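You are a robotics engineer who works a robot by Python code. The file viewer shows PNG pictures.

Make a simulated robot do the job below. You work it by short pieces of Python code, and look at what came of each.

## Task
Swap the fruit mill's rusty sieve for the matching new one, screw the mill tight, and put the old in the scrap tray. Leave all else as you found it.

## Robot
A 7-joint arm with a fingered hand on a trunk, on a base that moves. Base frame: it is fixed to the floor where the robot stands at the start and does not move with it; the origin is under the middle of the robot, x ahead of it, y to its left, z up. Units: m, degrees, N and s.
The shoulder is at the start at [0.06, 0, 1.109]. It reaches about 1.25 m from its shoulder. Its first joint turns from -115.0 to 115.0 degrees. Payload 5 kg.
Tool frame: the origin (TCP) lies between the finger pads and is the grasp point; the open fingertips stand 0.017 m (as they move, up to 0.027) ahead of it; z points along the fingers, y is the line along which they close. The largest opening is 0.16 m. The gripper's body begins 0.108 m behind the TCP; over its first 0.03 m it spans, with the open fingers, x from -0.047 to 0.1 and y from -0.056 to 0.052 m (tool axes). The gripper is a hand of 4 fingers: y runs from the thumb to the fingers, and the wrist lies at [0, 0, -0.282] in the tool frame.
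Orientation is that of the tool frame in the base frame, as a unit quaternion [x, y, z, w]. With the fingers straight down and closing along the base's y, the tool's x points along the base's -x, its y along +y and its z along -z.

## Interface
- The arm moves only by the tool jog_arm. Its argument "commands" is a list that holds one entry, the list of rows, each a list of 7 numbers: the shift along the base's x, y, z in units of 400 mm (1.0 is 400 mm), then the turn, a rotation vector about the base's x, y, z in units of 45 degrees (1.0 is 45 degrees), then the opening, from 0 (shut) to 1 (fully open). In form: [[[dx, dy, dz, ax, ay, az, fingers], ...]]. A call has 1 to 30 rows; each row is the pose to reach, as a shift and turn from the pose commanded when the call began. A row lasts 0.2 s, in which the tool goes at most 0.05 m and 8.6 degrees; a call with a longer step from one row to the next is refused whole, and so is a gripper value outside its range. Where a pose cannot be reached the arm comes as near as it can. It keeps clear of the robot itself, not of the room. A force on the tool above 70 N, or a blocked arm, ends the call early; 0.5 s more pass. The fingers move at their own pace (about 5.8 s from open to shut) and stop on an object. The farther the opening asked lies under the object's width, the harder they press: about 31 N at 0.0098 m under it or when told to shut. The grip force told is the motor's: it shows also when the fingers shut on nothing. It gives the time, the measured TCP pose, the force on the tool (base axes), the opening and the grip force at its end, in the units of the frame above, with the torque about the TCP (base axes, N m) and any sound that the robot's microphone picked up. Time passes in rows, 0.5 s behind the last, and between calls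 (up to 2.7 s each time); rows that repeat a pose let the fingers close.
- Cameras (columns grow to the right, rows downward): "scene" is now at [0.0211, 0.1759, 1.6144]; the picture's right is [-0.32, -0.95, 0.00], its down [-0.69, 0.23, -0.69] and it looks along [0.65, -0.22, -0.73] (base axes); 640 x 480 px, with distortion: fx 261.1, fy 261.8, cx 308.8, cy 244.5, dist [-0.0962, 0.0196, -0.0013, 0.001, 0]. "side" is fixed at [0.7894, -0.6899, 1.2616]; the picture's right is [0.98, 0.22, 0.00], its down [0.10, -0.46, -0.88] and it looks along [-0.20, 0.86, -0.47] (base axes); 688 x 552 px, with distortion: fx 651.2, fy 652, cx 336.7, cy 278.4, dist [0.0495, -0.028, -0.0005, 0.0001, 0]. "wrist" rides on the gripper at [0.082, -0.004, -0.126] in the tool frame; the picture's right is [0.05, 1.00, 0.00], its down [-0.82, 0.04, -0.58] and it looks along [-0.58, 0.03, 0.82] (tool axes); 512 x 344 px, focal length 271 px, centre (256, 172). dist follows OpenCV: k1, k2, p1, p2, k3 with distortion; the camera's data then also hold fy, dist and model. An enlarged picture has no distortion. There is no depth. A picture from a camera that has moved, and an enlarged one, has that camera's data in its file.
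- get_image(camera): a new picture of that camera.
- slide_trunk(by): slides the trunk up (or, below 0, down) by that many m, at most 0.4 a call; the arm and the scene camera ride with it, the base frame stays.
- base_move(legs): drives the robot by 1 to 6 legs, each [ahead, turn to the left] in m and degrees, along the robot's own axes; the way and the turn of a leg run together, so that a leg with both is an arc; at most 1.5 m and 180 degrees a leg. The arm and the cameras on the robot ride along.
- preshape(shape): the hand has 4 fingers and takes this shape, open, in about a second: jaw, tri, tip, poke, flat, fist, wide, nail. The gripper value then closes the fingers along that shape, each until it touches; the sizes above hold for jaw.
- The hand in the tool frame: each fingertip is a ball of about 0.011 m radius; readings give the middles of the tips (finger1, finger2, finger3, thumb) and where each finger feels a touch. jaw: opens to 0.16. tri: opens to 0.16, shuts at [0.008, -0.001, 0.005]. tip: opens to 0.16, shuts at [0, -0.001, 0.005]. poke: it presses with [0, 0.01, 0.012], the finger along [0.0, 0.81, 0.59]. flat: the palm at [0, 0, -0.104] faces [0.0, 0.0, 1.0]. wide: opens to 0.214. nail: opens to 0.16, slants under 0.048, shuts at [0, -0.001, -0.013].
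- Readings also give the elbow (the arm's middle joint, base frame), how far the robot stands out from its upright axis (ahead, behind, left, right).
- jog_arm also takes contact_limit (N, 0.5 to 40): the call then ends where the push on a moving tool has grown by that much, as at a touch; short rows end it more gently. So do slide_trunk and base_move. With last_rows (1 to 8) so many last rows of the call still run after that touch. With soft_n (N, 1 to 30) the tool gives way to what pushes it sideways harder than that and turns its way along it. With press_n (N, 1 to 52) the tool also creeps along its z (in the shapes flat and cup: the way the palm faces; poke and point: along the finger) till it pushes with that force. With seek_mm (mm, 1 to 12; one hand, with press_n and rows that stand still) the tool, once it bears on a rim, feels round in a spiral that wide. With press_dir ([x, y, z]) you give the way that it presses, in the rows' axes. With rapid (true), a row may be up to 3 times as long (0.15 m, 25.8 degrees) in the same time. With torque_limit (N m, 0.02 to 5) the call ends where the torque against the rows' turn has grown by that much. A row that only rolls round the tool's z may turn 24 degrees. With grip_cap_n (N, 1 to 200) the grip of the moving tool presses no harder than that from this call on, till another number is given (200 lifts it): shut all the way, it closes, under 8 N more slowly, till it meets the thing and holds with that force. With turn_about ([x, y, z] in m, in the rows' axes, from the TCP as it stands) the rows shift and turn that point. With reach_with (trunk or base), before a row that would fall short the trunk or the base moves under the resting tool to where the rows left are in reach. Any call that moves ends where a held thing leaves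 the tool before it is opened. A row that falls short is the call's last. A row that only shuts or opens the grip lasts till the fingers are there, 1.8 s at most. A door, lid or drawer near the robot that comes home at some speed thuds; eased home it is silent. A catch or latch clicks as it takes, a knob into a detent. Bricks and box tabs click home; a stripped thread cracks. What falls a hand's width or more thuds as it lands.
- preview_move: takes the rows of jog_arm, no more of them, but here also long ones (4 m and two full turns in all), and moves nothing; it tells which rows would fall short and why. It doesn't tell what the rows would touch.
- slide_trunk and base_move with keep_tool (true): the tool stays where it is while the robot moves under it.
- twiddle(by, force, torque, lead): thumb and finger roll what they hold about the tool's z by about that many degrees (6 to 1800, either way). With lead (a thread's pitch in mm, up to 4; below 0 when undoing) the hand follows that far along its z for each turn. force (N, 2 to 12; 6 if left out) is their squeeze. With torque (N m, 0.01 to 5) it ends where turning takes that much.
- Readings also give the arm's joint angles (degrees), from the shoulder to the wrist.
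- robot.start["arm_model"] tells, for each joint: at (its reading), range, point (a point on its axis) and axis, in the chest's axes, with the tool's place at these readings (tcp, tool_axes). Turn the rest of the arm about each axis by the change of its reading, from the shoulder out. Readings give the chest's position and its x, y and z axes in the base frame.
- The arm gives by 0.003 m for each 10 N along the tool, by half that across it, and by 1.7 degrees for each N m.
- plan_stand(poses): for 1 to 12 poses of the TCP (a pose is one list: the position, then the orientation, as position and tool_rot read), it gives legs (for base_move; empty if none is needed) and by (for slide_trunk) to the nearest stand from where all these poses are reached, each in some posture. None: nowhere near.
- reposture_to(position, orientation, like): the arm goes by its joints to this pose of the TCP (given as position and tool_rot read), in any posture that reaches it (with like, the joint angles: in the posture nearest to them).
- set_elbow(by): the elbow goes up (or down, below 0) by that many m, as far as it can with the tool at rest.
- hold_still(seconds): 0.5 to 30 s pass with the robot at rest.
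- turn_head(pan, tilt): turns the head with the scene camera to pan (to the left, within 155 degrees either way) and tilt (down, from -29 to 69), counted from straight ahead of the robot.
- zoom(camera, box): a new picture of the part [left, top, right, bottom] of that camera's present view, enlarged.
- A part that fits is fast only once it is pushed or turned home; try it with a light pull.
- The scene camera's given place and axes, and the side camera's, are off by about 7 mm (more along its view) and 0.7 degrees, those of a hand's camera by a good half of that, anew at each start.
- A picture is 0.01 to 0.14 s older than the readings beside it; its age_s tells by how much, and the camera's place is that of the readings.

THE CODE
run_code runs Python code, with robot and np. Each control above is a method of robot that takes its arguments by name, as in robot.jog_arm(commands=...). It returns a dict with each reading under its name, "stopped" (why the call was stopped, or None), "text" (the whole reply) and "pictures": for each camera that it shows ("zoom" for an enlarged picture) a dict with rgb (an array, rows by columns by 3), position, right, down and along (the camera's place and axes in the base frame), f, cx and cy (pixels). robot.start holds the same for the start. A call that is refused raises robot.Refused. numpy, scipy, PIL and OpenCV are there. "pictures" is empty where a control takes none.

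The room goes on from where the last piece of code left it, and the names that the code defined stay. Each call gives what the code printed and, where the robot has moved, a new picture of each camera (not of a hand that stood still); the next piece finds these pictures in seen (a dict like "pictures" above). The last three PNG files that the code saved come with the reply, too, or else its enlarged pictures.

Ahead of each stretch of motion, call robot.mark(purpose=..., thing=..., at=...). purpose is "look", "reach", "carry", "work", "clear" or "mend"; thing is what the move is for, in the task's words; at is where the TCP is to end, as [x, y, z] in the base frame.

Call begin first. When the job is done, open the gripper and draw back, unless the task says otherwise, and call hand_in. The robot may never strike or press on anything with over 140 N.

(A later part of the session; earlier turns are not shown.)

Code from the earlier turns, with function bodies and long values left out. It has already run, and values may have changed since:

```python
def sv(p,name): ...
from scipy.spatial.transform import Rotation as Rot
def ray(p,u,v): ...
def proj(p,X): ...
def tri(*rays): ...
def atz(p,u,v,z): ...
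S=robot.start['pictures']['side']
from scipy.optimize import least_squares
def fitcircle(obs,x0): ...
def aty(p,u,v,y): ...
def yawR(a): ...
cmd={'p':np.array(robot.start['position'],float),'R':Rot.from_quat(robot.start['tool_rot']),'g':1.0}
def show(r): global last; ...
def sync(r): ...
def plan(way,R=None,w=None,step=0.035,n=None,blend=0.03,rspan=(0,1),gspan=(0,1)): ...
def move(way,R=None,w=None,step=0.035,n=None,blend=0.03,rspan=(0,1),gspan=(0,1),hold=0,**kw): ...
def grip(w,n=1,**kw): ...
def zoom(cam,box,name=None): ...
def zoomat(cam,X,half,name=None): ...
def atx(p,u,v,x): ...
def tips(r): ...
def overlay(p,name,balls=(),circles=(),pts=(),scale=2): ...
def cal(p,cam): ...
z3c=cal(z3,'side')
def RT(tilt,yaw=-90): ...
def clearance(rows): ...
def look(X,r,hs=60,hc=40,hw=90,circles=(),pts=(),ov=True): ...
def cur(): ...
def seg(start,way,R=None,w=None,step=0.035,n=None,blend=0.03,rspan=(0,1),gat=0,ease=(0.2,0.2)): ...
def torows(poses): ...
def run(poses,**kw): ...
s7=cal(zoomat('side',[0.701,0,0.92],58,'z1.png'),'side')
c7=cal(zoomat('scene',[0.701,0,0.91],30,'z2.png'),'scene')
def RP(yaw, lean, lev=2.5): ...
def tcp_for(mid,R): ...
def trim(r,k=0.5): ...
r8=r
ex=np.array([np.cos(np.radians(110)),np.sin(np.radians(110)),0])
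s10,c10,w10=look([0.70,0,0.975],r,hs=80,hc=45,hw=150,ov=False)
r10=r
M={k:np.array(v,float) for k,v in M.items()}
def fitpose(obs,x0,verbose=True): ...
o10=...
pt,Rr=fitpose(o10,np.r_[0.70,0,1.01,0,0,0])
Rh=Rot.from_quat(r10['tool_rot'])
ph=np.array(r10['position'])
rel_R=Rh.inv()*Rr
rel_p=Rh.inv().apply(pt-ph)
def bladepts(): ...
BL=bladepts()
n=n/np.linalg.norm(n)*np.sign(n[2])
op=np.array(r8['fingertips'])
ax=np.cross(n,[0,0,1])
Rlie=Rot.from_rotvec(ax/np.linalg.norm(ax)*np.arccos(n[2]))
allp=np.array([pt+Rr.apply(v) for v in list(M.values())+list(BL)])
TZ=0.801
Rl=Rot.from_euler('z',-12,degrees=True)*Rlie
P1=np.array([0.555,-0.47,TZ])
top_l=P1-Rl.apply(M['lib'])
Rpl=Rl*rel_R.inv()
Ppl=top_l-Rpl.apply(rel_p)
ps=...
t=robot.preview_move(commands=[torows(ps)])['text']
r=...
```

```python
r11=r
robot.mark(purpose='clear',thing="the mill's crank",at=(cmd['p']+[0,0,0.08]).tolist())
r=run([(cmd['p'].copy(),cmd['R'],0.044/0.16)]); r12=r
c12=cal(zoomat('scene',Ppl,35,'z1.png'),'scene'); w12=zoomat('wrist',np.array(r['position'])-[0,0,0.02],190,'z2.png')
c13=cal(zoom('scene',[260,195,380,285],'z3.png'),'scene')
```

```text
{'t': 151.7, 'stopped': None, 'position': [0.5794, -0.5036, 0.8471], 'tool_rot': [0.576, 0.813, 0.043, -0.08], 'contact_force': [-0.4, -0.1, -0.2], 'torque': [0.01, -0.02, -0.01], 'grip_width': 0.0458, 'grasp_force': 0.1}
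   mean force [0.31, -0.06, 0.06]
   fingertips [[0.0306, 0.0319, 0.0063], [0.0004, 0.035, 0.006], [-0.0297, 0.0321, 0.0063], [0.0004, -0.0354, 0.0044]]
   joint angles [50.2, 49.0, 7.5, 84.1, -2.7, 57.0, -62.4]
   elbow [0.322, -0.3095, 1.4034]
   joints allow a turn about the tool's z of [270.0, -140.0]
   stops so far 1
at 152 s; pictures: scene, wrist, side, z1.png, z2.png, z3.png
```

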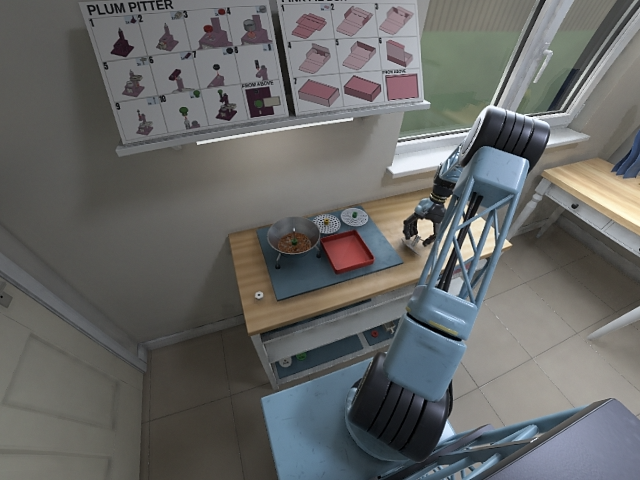

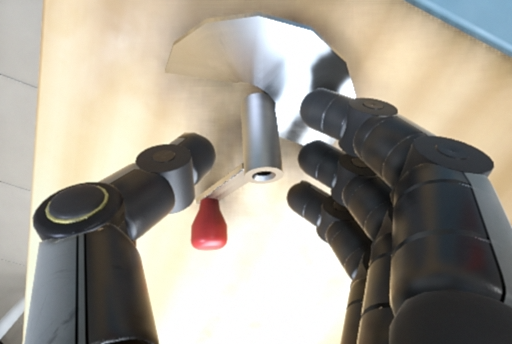

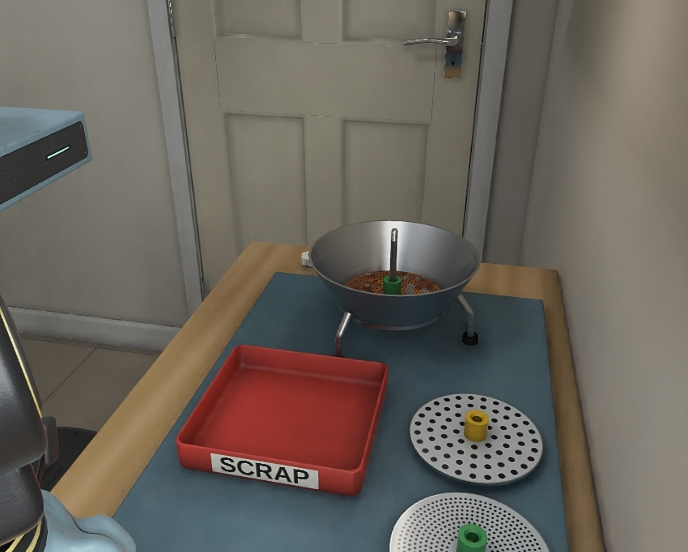

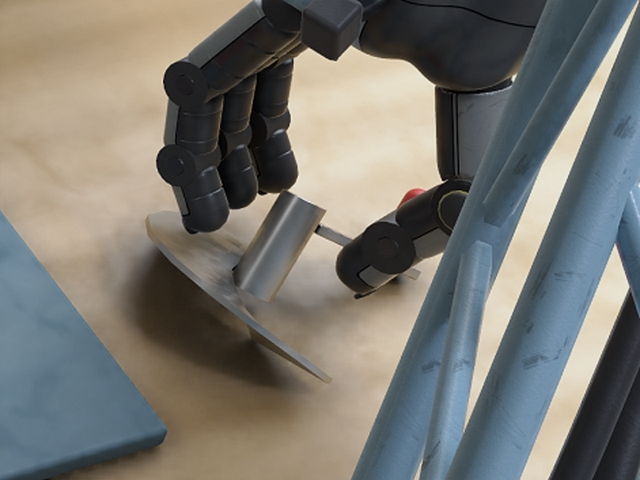

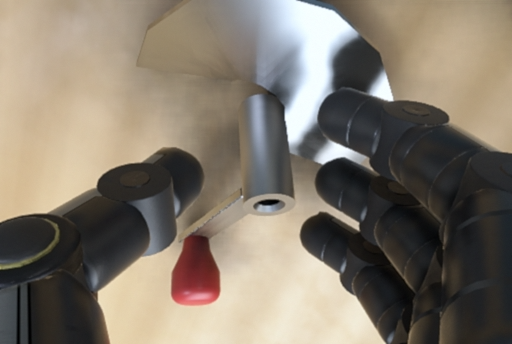

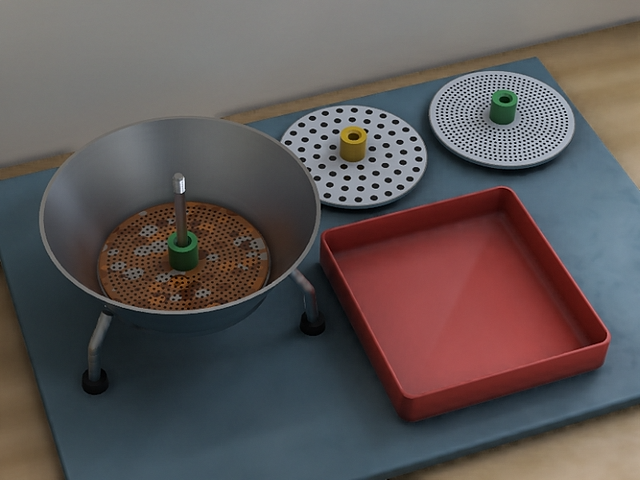

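```python
s14=cal(zoomat('side',[0.701,0,0.915],58,'z1.png'),'side')
c14=cal(zoomat('scene',[0.701,0,0.89],25,'z2.png'),'scene')
c15=cal(zoomat('scene',[0.813,-0.32,0.83],22,'z3.png'),'scene')
print('tray',[atz(c13,u,v,0.843) for u,v in [(321,232),(508,185),(612,339),(406,400)]])
Sc=cal(S,'side'); print([atz(Sc,u,v,0.843) for u,v in [(175,443),(236,344),(389,363),(361,475)]])
```

```text
tray [array([ 0.7194, -0.1173,  0.843 ]), array([ 0.7204, -0.2791,  0.843 ]), array([ 0.5492, -0.2791,  0.843 ]), array([ 0.5462, -0.1154,  0.843 ])]
[array([ 0.5424, -0.2754,  0.843 ]), array([ 0.5396, -0.1108,  0.843 ]), array([ 0.7154, -0.1087,  0.843 ]), array([ 0.7168, -0.2769,  0.843 ])]
at 152 s; pictures: z1.png, z2.png, z3.png
```

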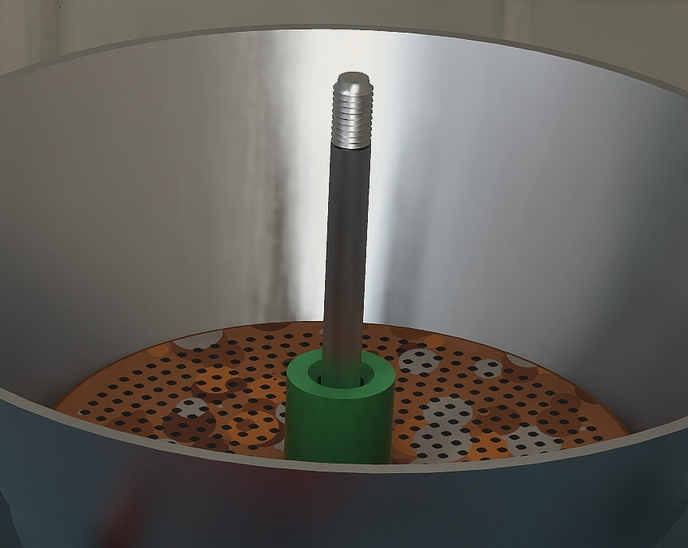

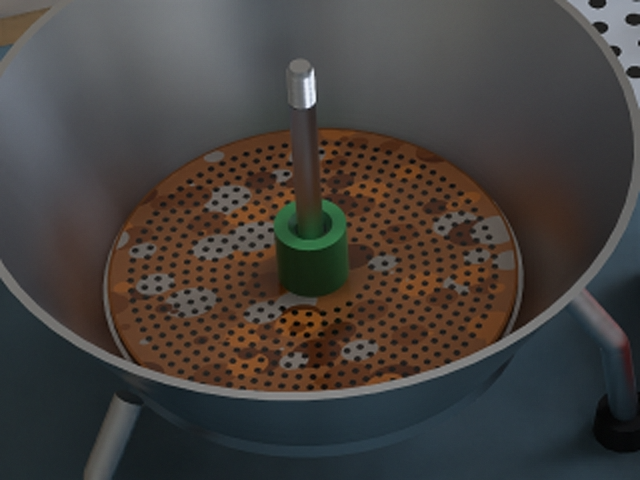

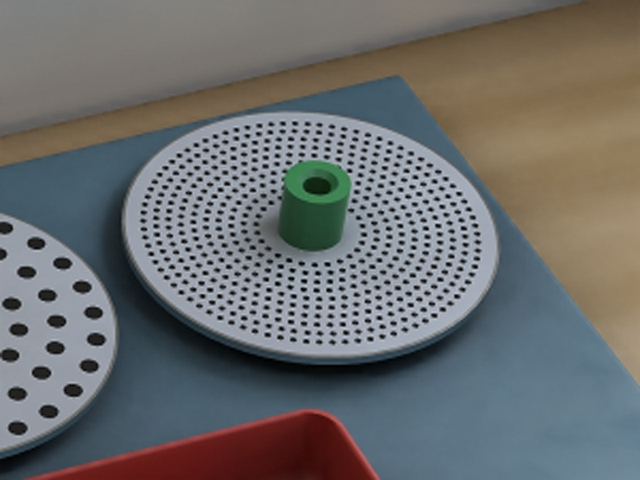

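```python
ht=tri(ray(s14,341.5,373),ray(c14,311,224)); print('hub top',ht)
print('hub top front',atx(c14,317,249,ht[0][0]-0.011),'bottom front',atx(c14,318,294,ht[0][0]-0.011))
print('disc far edge',aty(s14,300,321,0.063))
print('new hub',tri(ray(c15,317.5,181),ray(z3c,340,492)))
RS=RP(-70,3,3.5)
PS=tcp_for([0.6998,0.0,ht[0][2]-0.0058],RS); print(PS)
sync(r12); cmd['p']=(np.array(r11['position'])+np.array(r12['position']))/2
up=cmd['p']+[0.003,-0.005,0.08]
ps=seg(cur(),[up,[0.66,-0.17,0.982],[PS[0],PS[1],0.982],PS+[0,0,0.004]],RS,0.036,step=0.04,blend=0.04,rspan=(0.1,0.7),gat=0.15)
print(len(ps),clearance(torows(ps))); t=robot.preview_move(commands=[torows(ps)])['text']; print(t)
print(np.array([p for p,_,_ in ps]).round(3)[-10:])
```

```text
hub top (array([ 0.7016, -0.0011,  0.8885]), [0.0002, 0.0002])
hub top front [6.906e-01 5.000e-04 8.893e-01] bottom front [0.6906 0.0009 0.8696]
disc far edge [0.6835 0.063  0.8656]
new hub (array([ 0.8141, -0.3219,  0.8473]), [0.0011, 0.0011])
[6.99423833e-01 1.41040758e-04 8.87683834e-01]
22 [0.157 0.145 0.128 0.106 0.093 0.086 0.079 0.072 0.065 0.059 0.052 0.046
 0.04  0.036 0.03  0.023 0.016 0.021 0.042 0.06  0.071 0.075]
every row is in reach
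fingertips at the last pose, as now bent (base frame): [[0.72, 0.04, 0.885], [0.733, 0.012, 0.887], [0.74, -0.017, 0.888], [0.667, -0.011, 0.884]]
[[ 0.658 -0.18   0.98 ]
 [ 0.666 -0.144  0.982]
 [ 0.674 -0.108  0.982]
 [ 0.683 -0.072  0.982]
 [ 0.691 -0.035  0.982]
 [ 0.698 -0.005  0.966]
 [ 0.699  0.     0.935]
 [ 0.699  0.     0.912]
 [ 0.699  0.     0.898]
 [ 0.699  0.     0.892]]
at 152 s; pictures: scene, wrist, side
```

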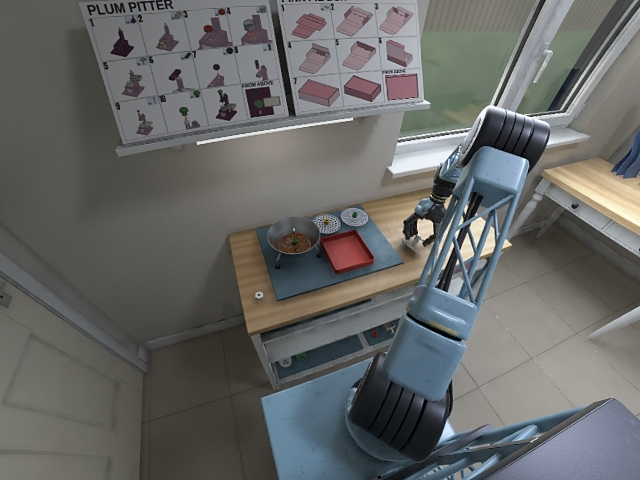

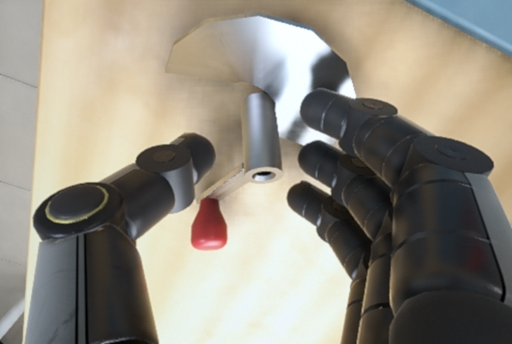

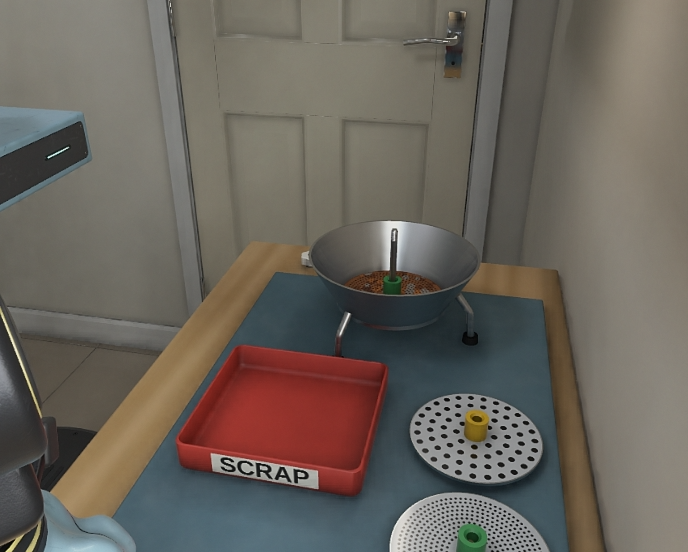

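```python
PS=np.array([0.6987,-0.0003,0.8887])
ps=seg(cur(),[up,[0.67,-0.17,0.982],[PS[0],PS[1],0.982],PS],RS,0.036,step=0.034,blend=0.035,rspan=(0.1,0.7),gat=0.15,ease=(0.2,0.35))
print(len(ps),clearance(torows(ps)).min())
robot.mark(purpose='reach',thing="the rusty sieve",at=PS.tolist())
r=run(ps); trim(r); r16=r
s16,c16,w16=look([0.70,0,0.89],r)
```

```text
29 0.014
{'t': 157.8, 'stopped': None, 'position': [0.6985, -0.0008, 0.8883], 'tool_rot': [0.572, 0.819, 0.012, 0.037], 'contact_force': [-0.2, -0.7, 3.1], 'torque': [-0.06, 0.14, 0.01], 'grip_width': 0.0356, 'grasp_force': 0.0}
   fingertips [[0.0298, 0.0289, 0.0065], [-0.0002, 0.0279, 0.0062], [-0.0306, 0.0272, 0.0064], [0.0006, -0.03, 0.0042]]
   touch [None, None, None, [0.0087, -0.034, 0.0189]]
   joint angles [5.7, 32.4, 8.0, 110.3, -10.2, 33.7, -10.9]
   elbow [0.365, -0.0263, 1.5086]
   joints allow a turn about the tool's z of [240.0, -200.0]
   stops so far 1
off mm [-0.2 -0.5 -0.4]
at 158 s; pictures: scene, wrist, side, z1.png, z2.png, z3.png
```

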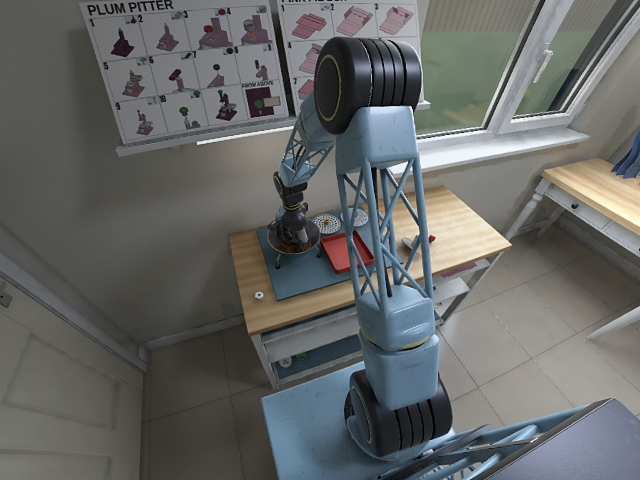

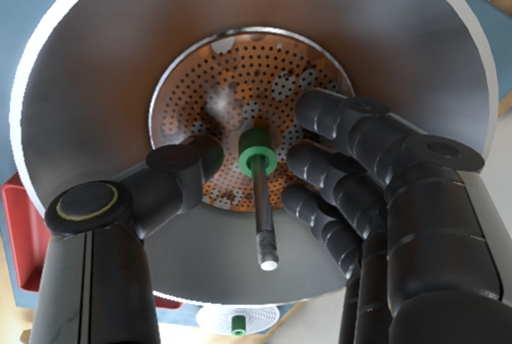

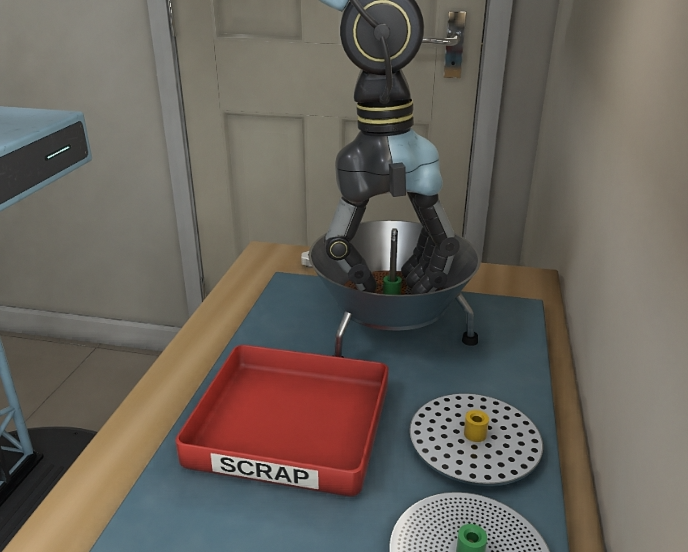

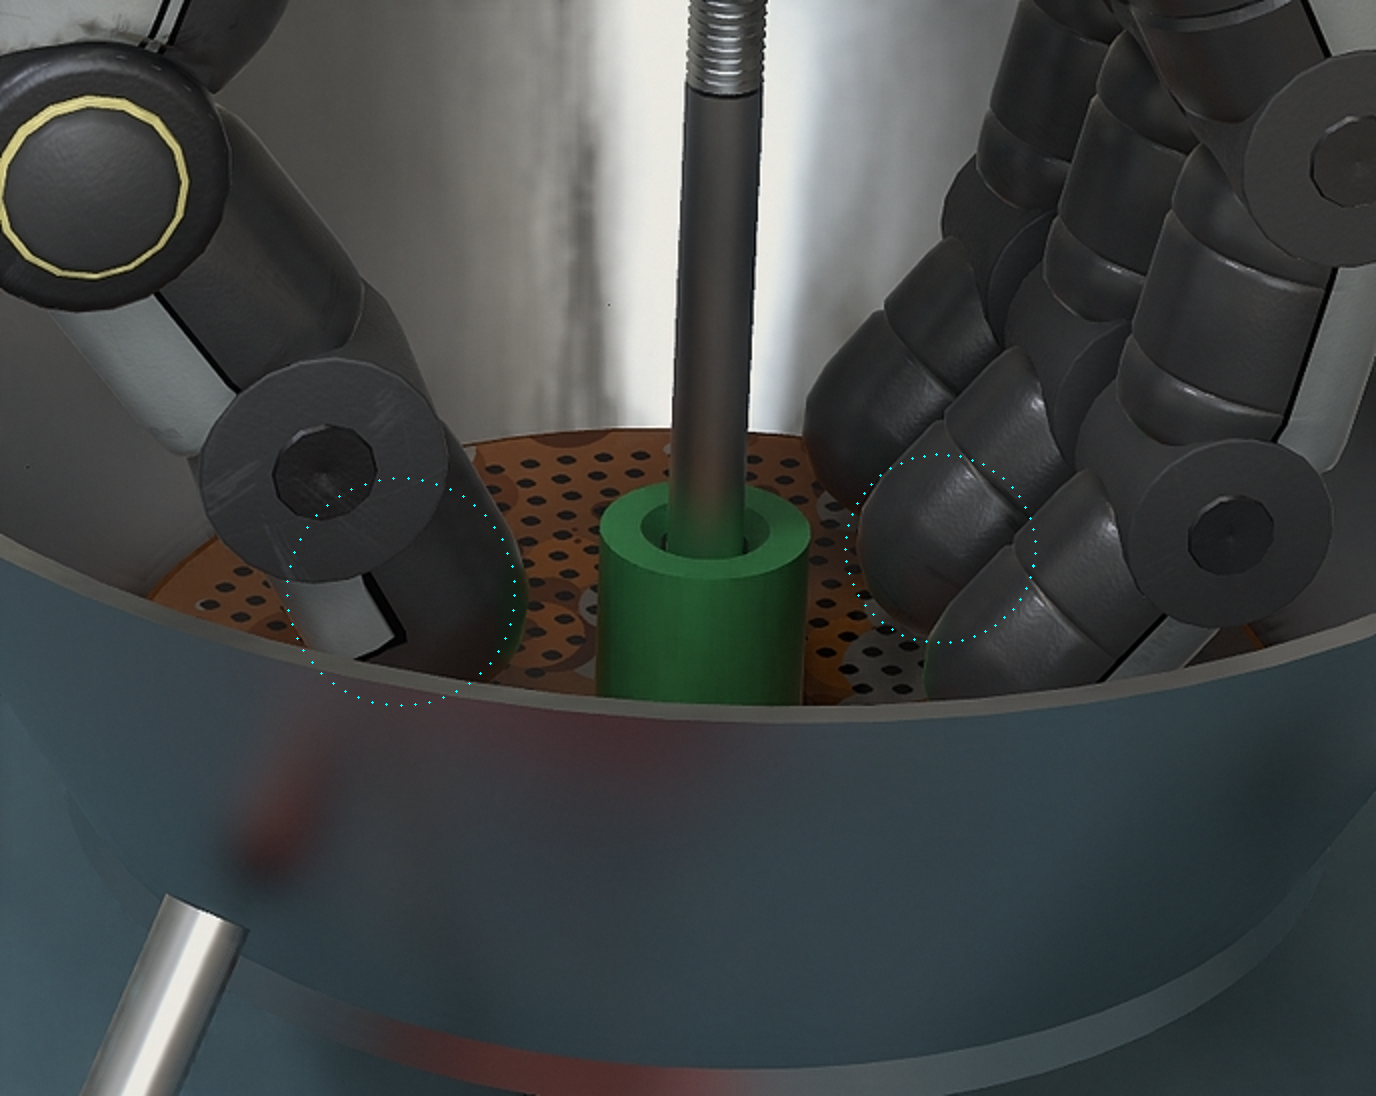

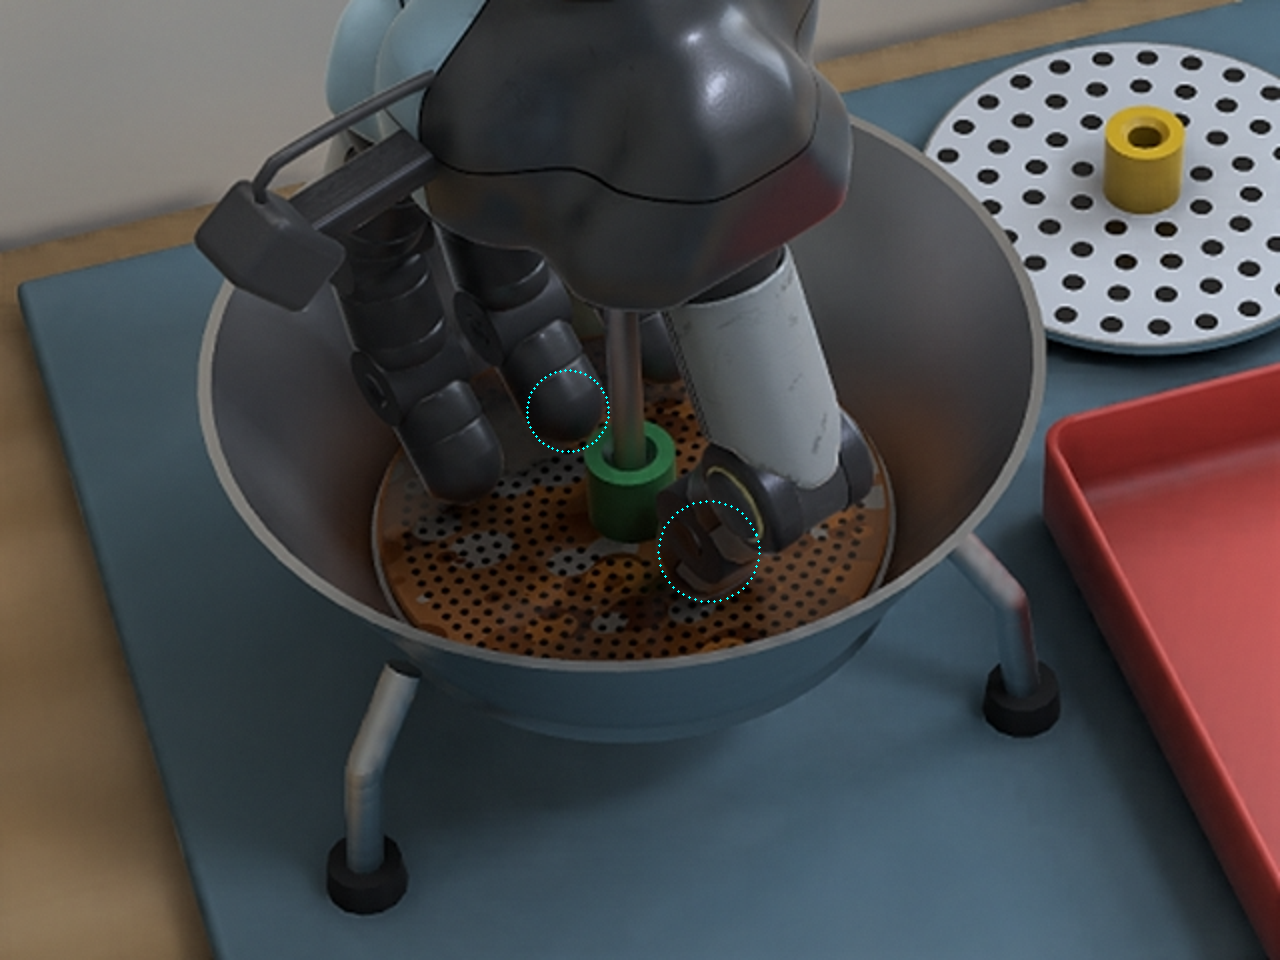

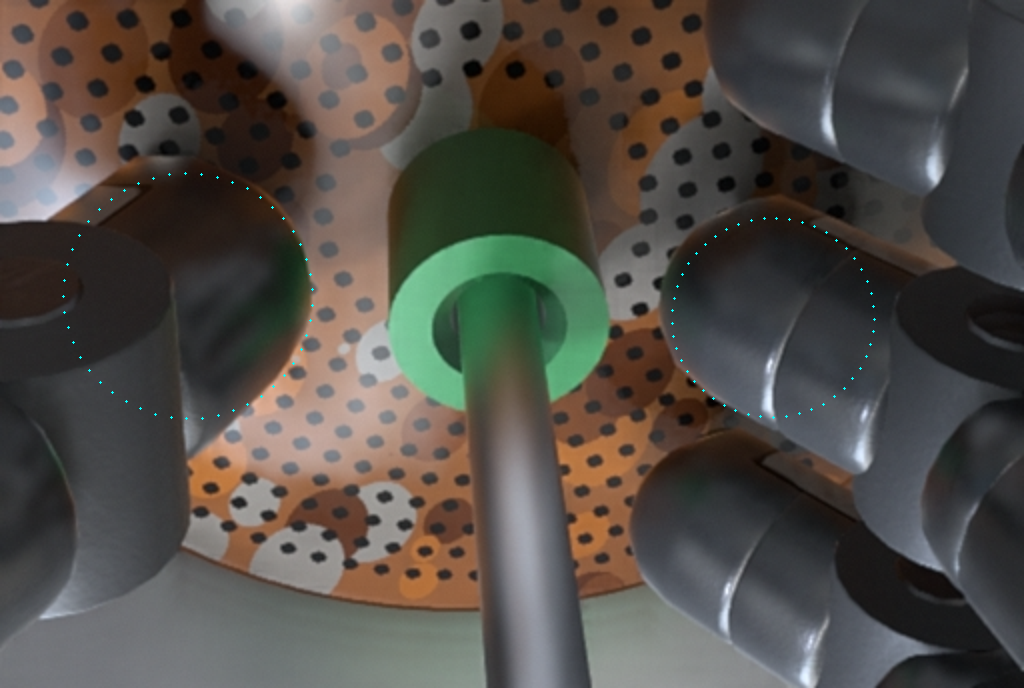

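```python
p=cmd['p']+0.0005*ex
r=run([(p,RS,0.0)]*6,grip_cap_n=12); r17=r
w17=zoomat('wrist',[0.70,0,0.89],90,'w17.png')
f=np.array(r.get('mean force',r['contact_force']))
if r['touch'][1] is not None and r['touch'][3] is not None and np.linalg.norm(f[:2])<4:
    robot.mark(purpose='carry',thing="the rusty sieve",at=[0.63,-0.195,0.843])
    ps=seg(cur(),[p+[0,0,0.096]],step=0.006,ease=(0.1,0.1)); print(clearance(torows(ps)).min())
    r=run(ps+[ps[-1]]*2,contact_limit=8); r18=r
s18,c18,w18=look(np.array(r['position'])-[0,0,0.015],r,hs=80,hc=45,hw=150,ov=False)
```

```text
{'t': 161.0, 'stopped': None, 'position': [0.6979, -0.0008, 0.8875], 'tool_rot': [0.572, 0.819, 0.012, 0.037], 'contact_force': [-3.8, -0.6, 0.2], 'torque': [-0.03, -0.02, -0.01], 'grip_width': 0.0073, 'grasp_force': 11.9}
   mean force [-3.5, -1.0, 0.16]
   fingertips [[0.0292, -0.0004, 0.0038], [0.0007, 0.0219, 0.0061], [-0.0293, 0.004, 0.0042], [0.0005, -0.0179, 0.0037]]
   touch [None, [-0.001, 0.0142, 0.0064], None, [-0.0005, -0.0078, 0.0055]]
   joint angles [5.7, 32.3, 8.0, 110.5, -10.2, 33.6, -10.9]
   elbow [0.365, -0.0263, 1.5086]
   joints allow a turn about the tool's z of [240.0, -200.0]
   stops so far 1
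0.008
{'t': 166.0, 'stopped': None, 'position': [0.6988, 0.0, 0.9837], 'tool_rot': [0.572, 0.819, 0.012, 0.037], 'contact_force': [-0.3, -0.6, -0.1], 'torque': [0.02, 0.02, 0.04], 'grip_width': 0.0055, 'grasp_force': 11.5}
   mean force [-0.09, 0.14, -0.99]
   fingertips [[0.0299, -0.0013, 0.0039], [0.0002, 0.0227, 0.0064], [-0.0309, 0.003, 0.0045], [0.0007, -0.0177, 0.0037]]
   touch [None, [-0.0024, 0.0153, 0.0058], None, [0.0001, -0.0071, 0.0048]]
   joint angles [7.1, 25.0, 9.6, 107.7, -7.9, 43.5, -13.1]
   elbow [0.3085, -0.0237, 1.5408]
   joints allow a turn about the tool's z of [240.0, -200.0]
   stops so far 1
at 166 s; pictures: scene, wrist, side, z1.png, z2.png, z3.png
```

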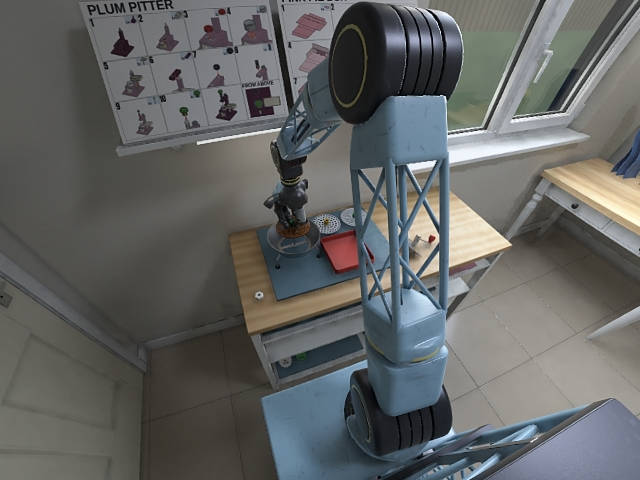

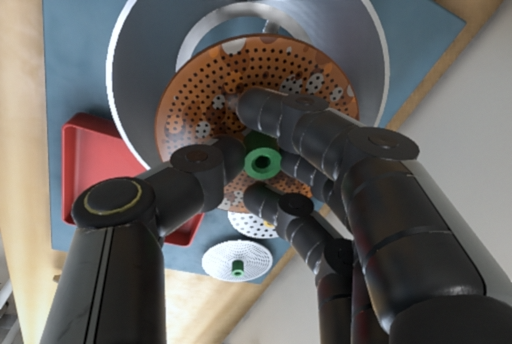

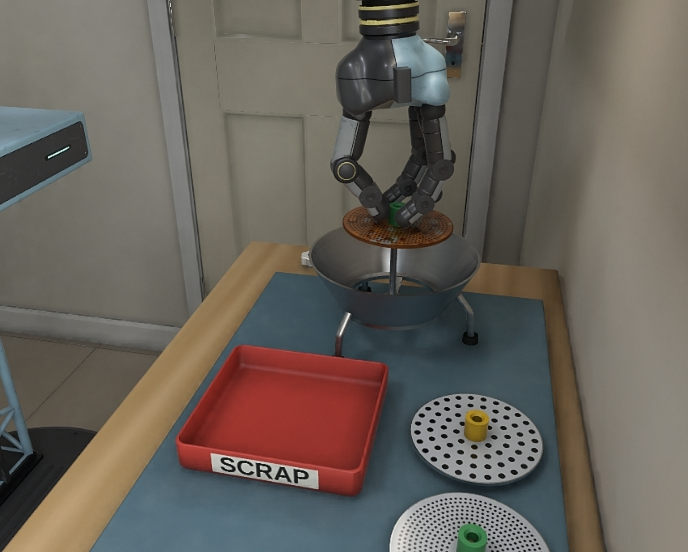

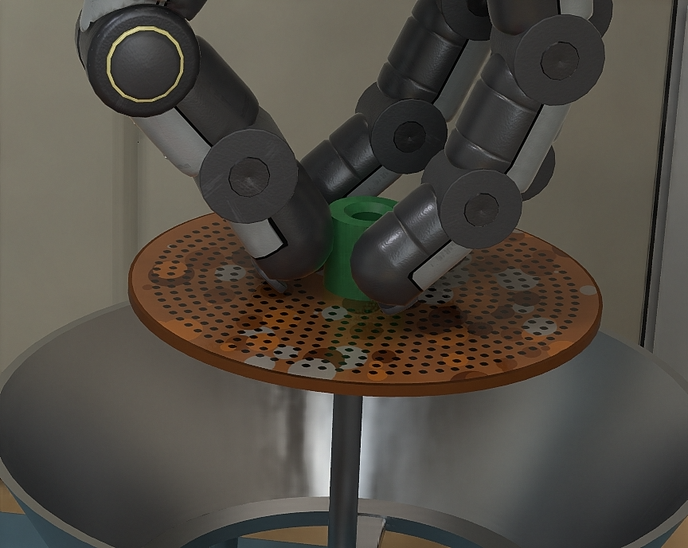

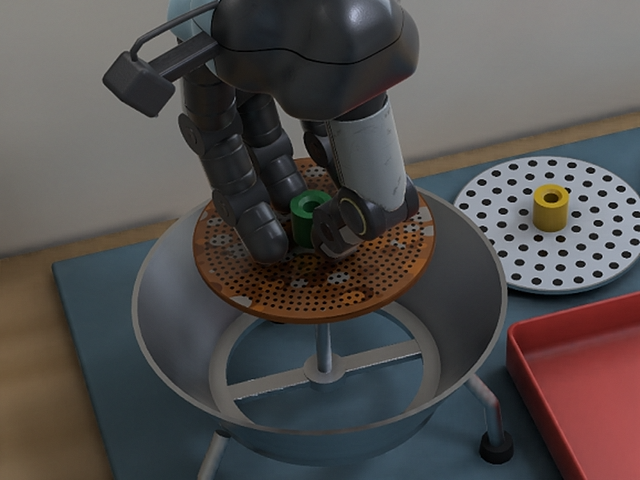

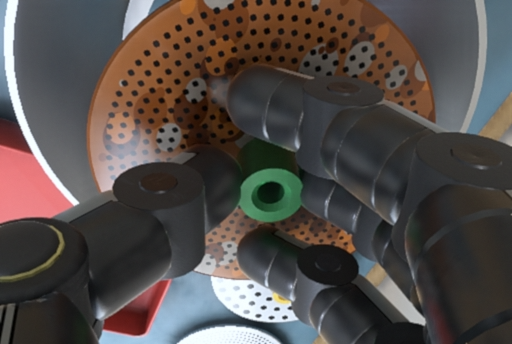

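```python
trim(r18)
h18=tri(ray(s18,367,211),ray(c18,311,203),ray(w18,271,195)); print('held hub',h18)
PT=np.array([0.627,-0.196,0.8405])
ps=seg(cur(),[[0.665,-0.075,0.988],[PT[0],PT[1],0.975],PT+[0,0,0.012]],RS,0,step=0.028,blend=0.04)
print(len(ps),clearance(torows(ps)).min())
robot.mark(purpose='carry',thing="the rusty sieve",at=PT.tolist())
r=run(ps); trim(r)
if not r['stopped']:
    r=run(seg(cur(),[PT-[0,0,0.008]],step=0.002,ease=(0,0)),contact_limit=2.5)
r19=r
s19,c19,w19=look(np.array(r['position'])-[0,0,0.015],r,hs=130,hc=45,hw=200,ov=False)
```

```text
off mm [ 0.4  0.1 -0.8]
held hub (array([0.7037, 0.0012, 0.9837]), [0.0006, 0.0018, 0.0017])
15 0.01
{'t': 169.5, 'stopped': None, 'position': [0.6261, -0.1952, 0.8521], 'tool_rot': [0.573, 0.819, 0.013, 0.038], 'contact_force': [0.7, 0.4, -1.0], 'torque': [0.0, 0.03, -0.01], 'grip_width': 0.0048, 'grasp_force': 11.4}
   fingertips [[0.0299, -0.0013, 0.0039], [0.0002, 0.0227, 0.0064], [-0.0309, 0.003, 0.0045], [0.0007, -0.0177, 0.0037]]
   touch [None, [-0.0017, 0.0151, 0.0052], None, [0.0001, -0.0073, 0.0055]]
   joint angles [24.6, 32.6, 6.8, 116.7, -7.7, 26.5, -32.5]
   elbow [0.3362, -0.1205, 1.5062]
   joints allow a turn about the tool's z of [270.0, -190.0]
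   stops so far 1
off mm [-0.9  0.8 -0.4]
{'t': 171.6, 'stopped': "stopped in row 8: the force on the tool changed by as much as was asked; the commanded pose now lies on the row's line, as far along as the tool got", 'position': [0.6278, -0.1953, 0.8413], 'tool_rot': [0.573, 0.819, 0.013, 0.038], 'contact_force': [-0.6, 0.3, 0.9], 'torque': [-0.01, -0.04, 0.01], 'grip_width': 0.0049, 'grasp_force': 11.8}
   fingertips [[0.0299, -0.0013, 0.0039], [0.0009, 0.0218, 0.0069], [-0.0309, 0.003, 0.0045], [0.0007, -0.0177, 0.0037]]
   touch [None, [-0.0019, 0.0154, 0.0066], None, [0.0002, -0.0071, 0.0047]]
   joint angles [24.5, 33.6, 6.5, 116.8, -7.9, 25.4, -32.3]
   elbow [0.3446, -0.1246, 1.4969]
   joints allow a turn about the tool's z of [270.0, -190.0]
   stops so far 1
   stopped in row 8 the force on the tool changed by as much as was asked; the commanded pose now lies on the row's line, as far along as the tool got
at 172 s; pictures: scene, wrist, side, z1.png, z2.png, z3.png
```

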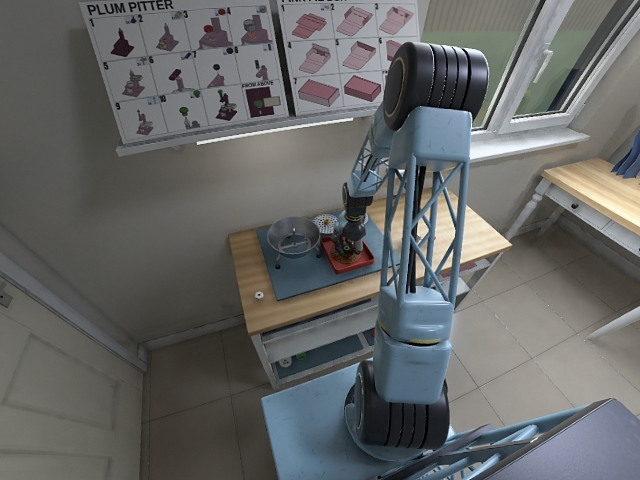

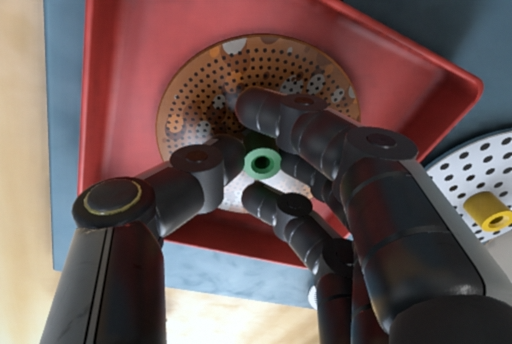

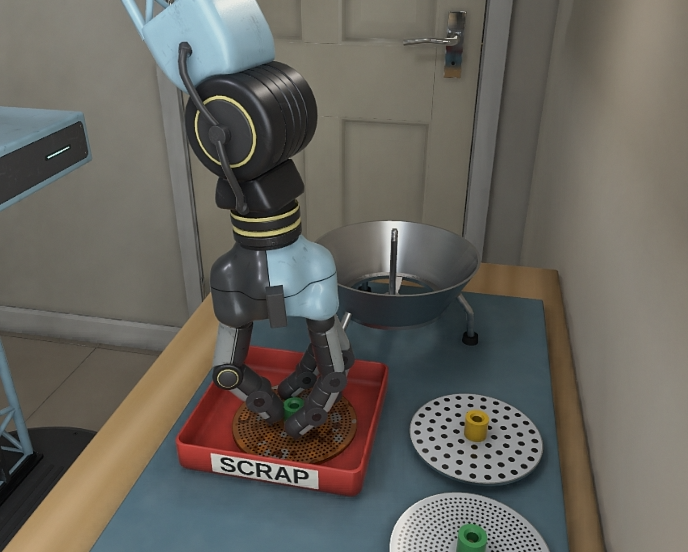

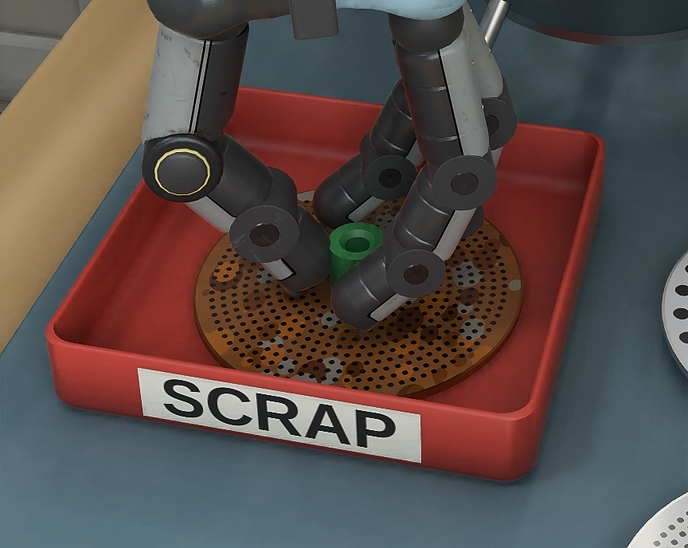

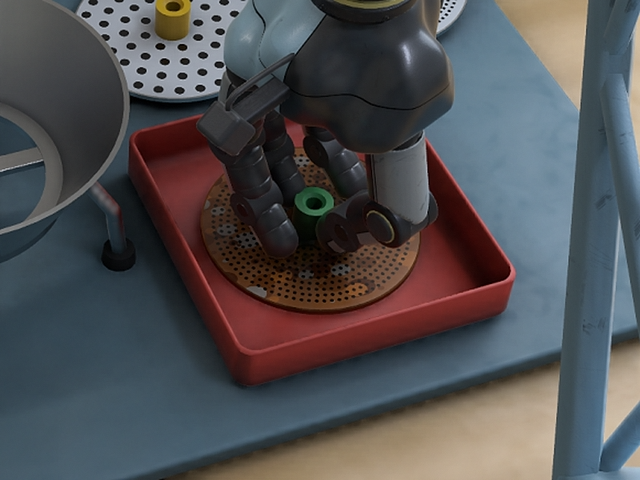

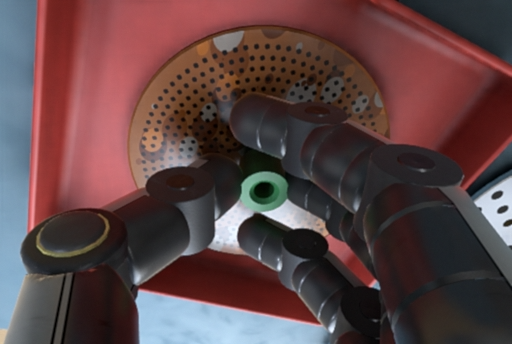

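```python
h19=tri(ray(s19,357,239),ray(c19,314,201)); h18b=tri(ray(s18,367,211),ray(c18,311,203))
print(h19[0]-r19['position'],h18b[0]-r18['position'])
ey=np.array([np.cos(np.radians(20)),np.sin(np.radians(20)),0])
HN=np.array([0.8125,-0.3206,0.8458])
PN=HN-0.003*ey+[0,0,0.0015]
robot.mark(purpose='clear',thing="the rusty sieve",at=(cmd['p']+[0,0,0.05]).tolist())
r=run([(cmd['p'].copy(),cmd['R'],0.038/0.16)]); trim(r)
assert r['grip_width']>0.033
ps=seg(cur(),[cmd['p']+[0,0,0.06],PN+[0,0,0.04],PN+[0,0,0.008]],RS,0.038,step=0.03,blend=0.03,ease=(0.2,0.35))
print(len(ps),clearance(torows(ps))); t=robot.preview_move(commands=[torows(ps)])['text']; print(t)
assert 'every row is in reach' in t and clearance(torows(ps)).min()>0.005
robot.mark(purpose='reach',thing="the matching new sieve",at=PN.tolist())
r=run(ps); trim(r); r20=r
s20,c20,w20=look(HN,r,hs=90,hc=40,hw=90,circles=[(HN,0.011)])
```

```text
[ 0.0065 -0.0021  0.0019] [0.0059 0.0005 0.0004]
{'t': 173.3, 'stopped': None, 'position': [0.6277, -0.1954, 0.8412], 'tool_rot': [0.572, 0.819, 0.012, 0.037], 'contact_force': [-0.1, 0.3, -0.2], 'torque': [-0.01, 0.03, 0.01], 'grip_width': 0.0518, 'grasp_force': 0.0}
   mean force [0.13, 0.01, 0.8]
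   fingertips [[0.0303, 0.0297, 0.0056], [0.0009, 0.0349, 0.006], [-0.0302, 0.0289, 0.0055], [-0.0003, -0.0412, 0.0039]]
   touch [None, None, None, [0.0074, -0.0468, 0.0172]]
   joint angles [24.4, 33.6, 6.5, 116.7, -7.9, 25.5, -32.3]
   elbow [0.3446, -0.1246, 1.4969]
   joints allow a turn about the tool's z of [270.0, -190.0]
   stops so far 1
off mm [-0.1 -0.1 -0.1]
15 [0.156 0.145 0.127 0.105 0.092 0.079 0.066 0.053 0.04  0.027 0.015 0.011
 0.02  0.027 0.03 ]
every row is in reach
fingertips at the last pose, as now bent (base frame): [[0.827, -0.284, 0.85], [0.843, -0.31, 0.852], [0.847, -0.34, 0.853], [0.77, -0.336, 0.85]]
{'t': 176.8, 'stopped': None, 'position': [0.8088, -0.3217, 0.8563], 'tool_rot': [0.572, 0.819, 0.009, 0.039], 'contact_force': [-0.7, -0.6, -0.6], 'torque': [-0.03, -0.01, 0.02], 'grip_width': 0.0389, 'grasp_force': 0.0}
   fingertips [[0.0303, 0.0297, 0.0056], [0.0002, 0.0292, 0.0055], [-0.0302, 0.0289, 0.0055], [0.0002, -0.0316, 0.0036]]
   joint angles [27.6, 50.0, 7.0, 79.8, -7.3, 46.0, -38.6]
   elbow [0.4217, -0.1842, 1.3956]
   joints allow a turn about the tool's z of [250.0, -160.0]
   stops so far 1
off mm [-0.9 -0.1  1. ]
at 177 s; pictures: scene, wrist, side, z1.png, z2.png, z3.png
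```

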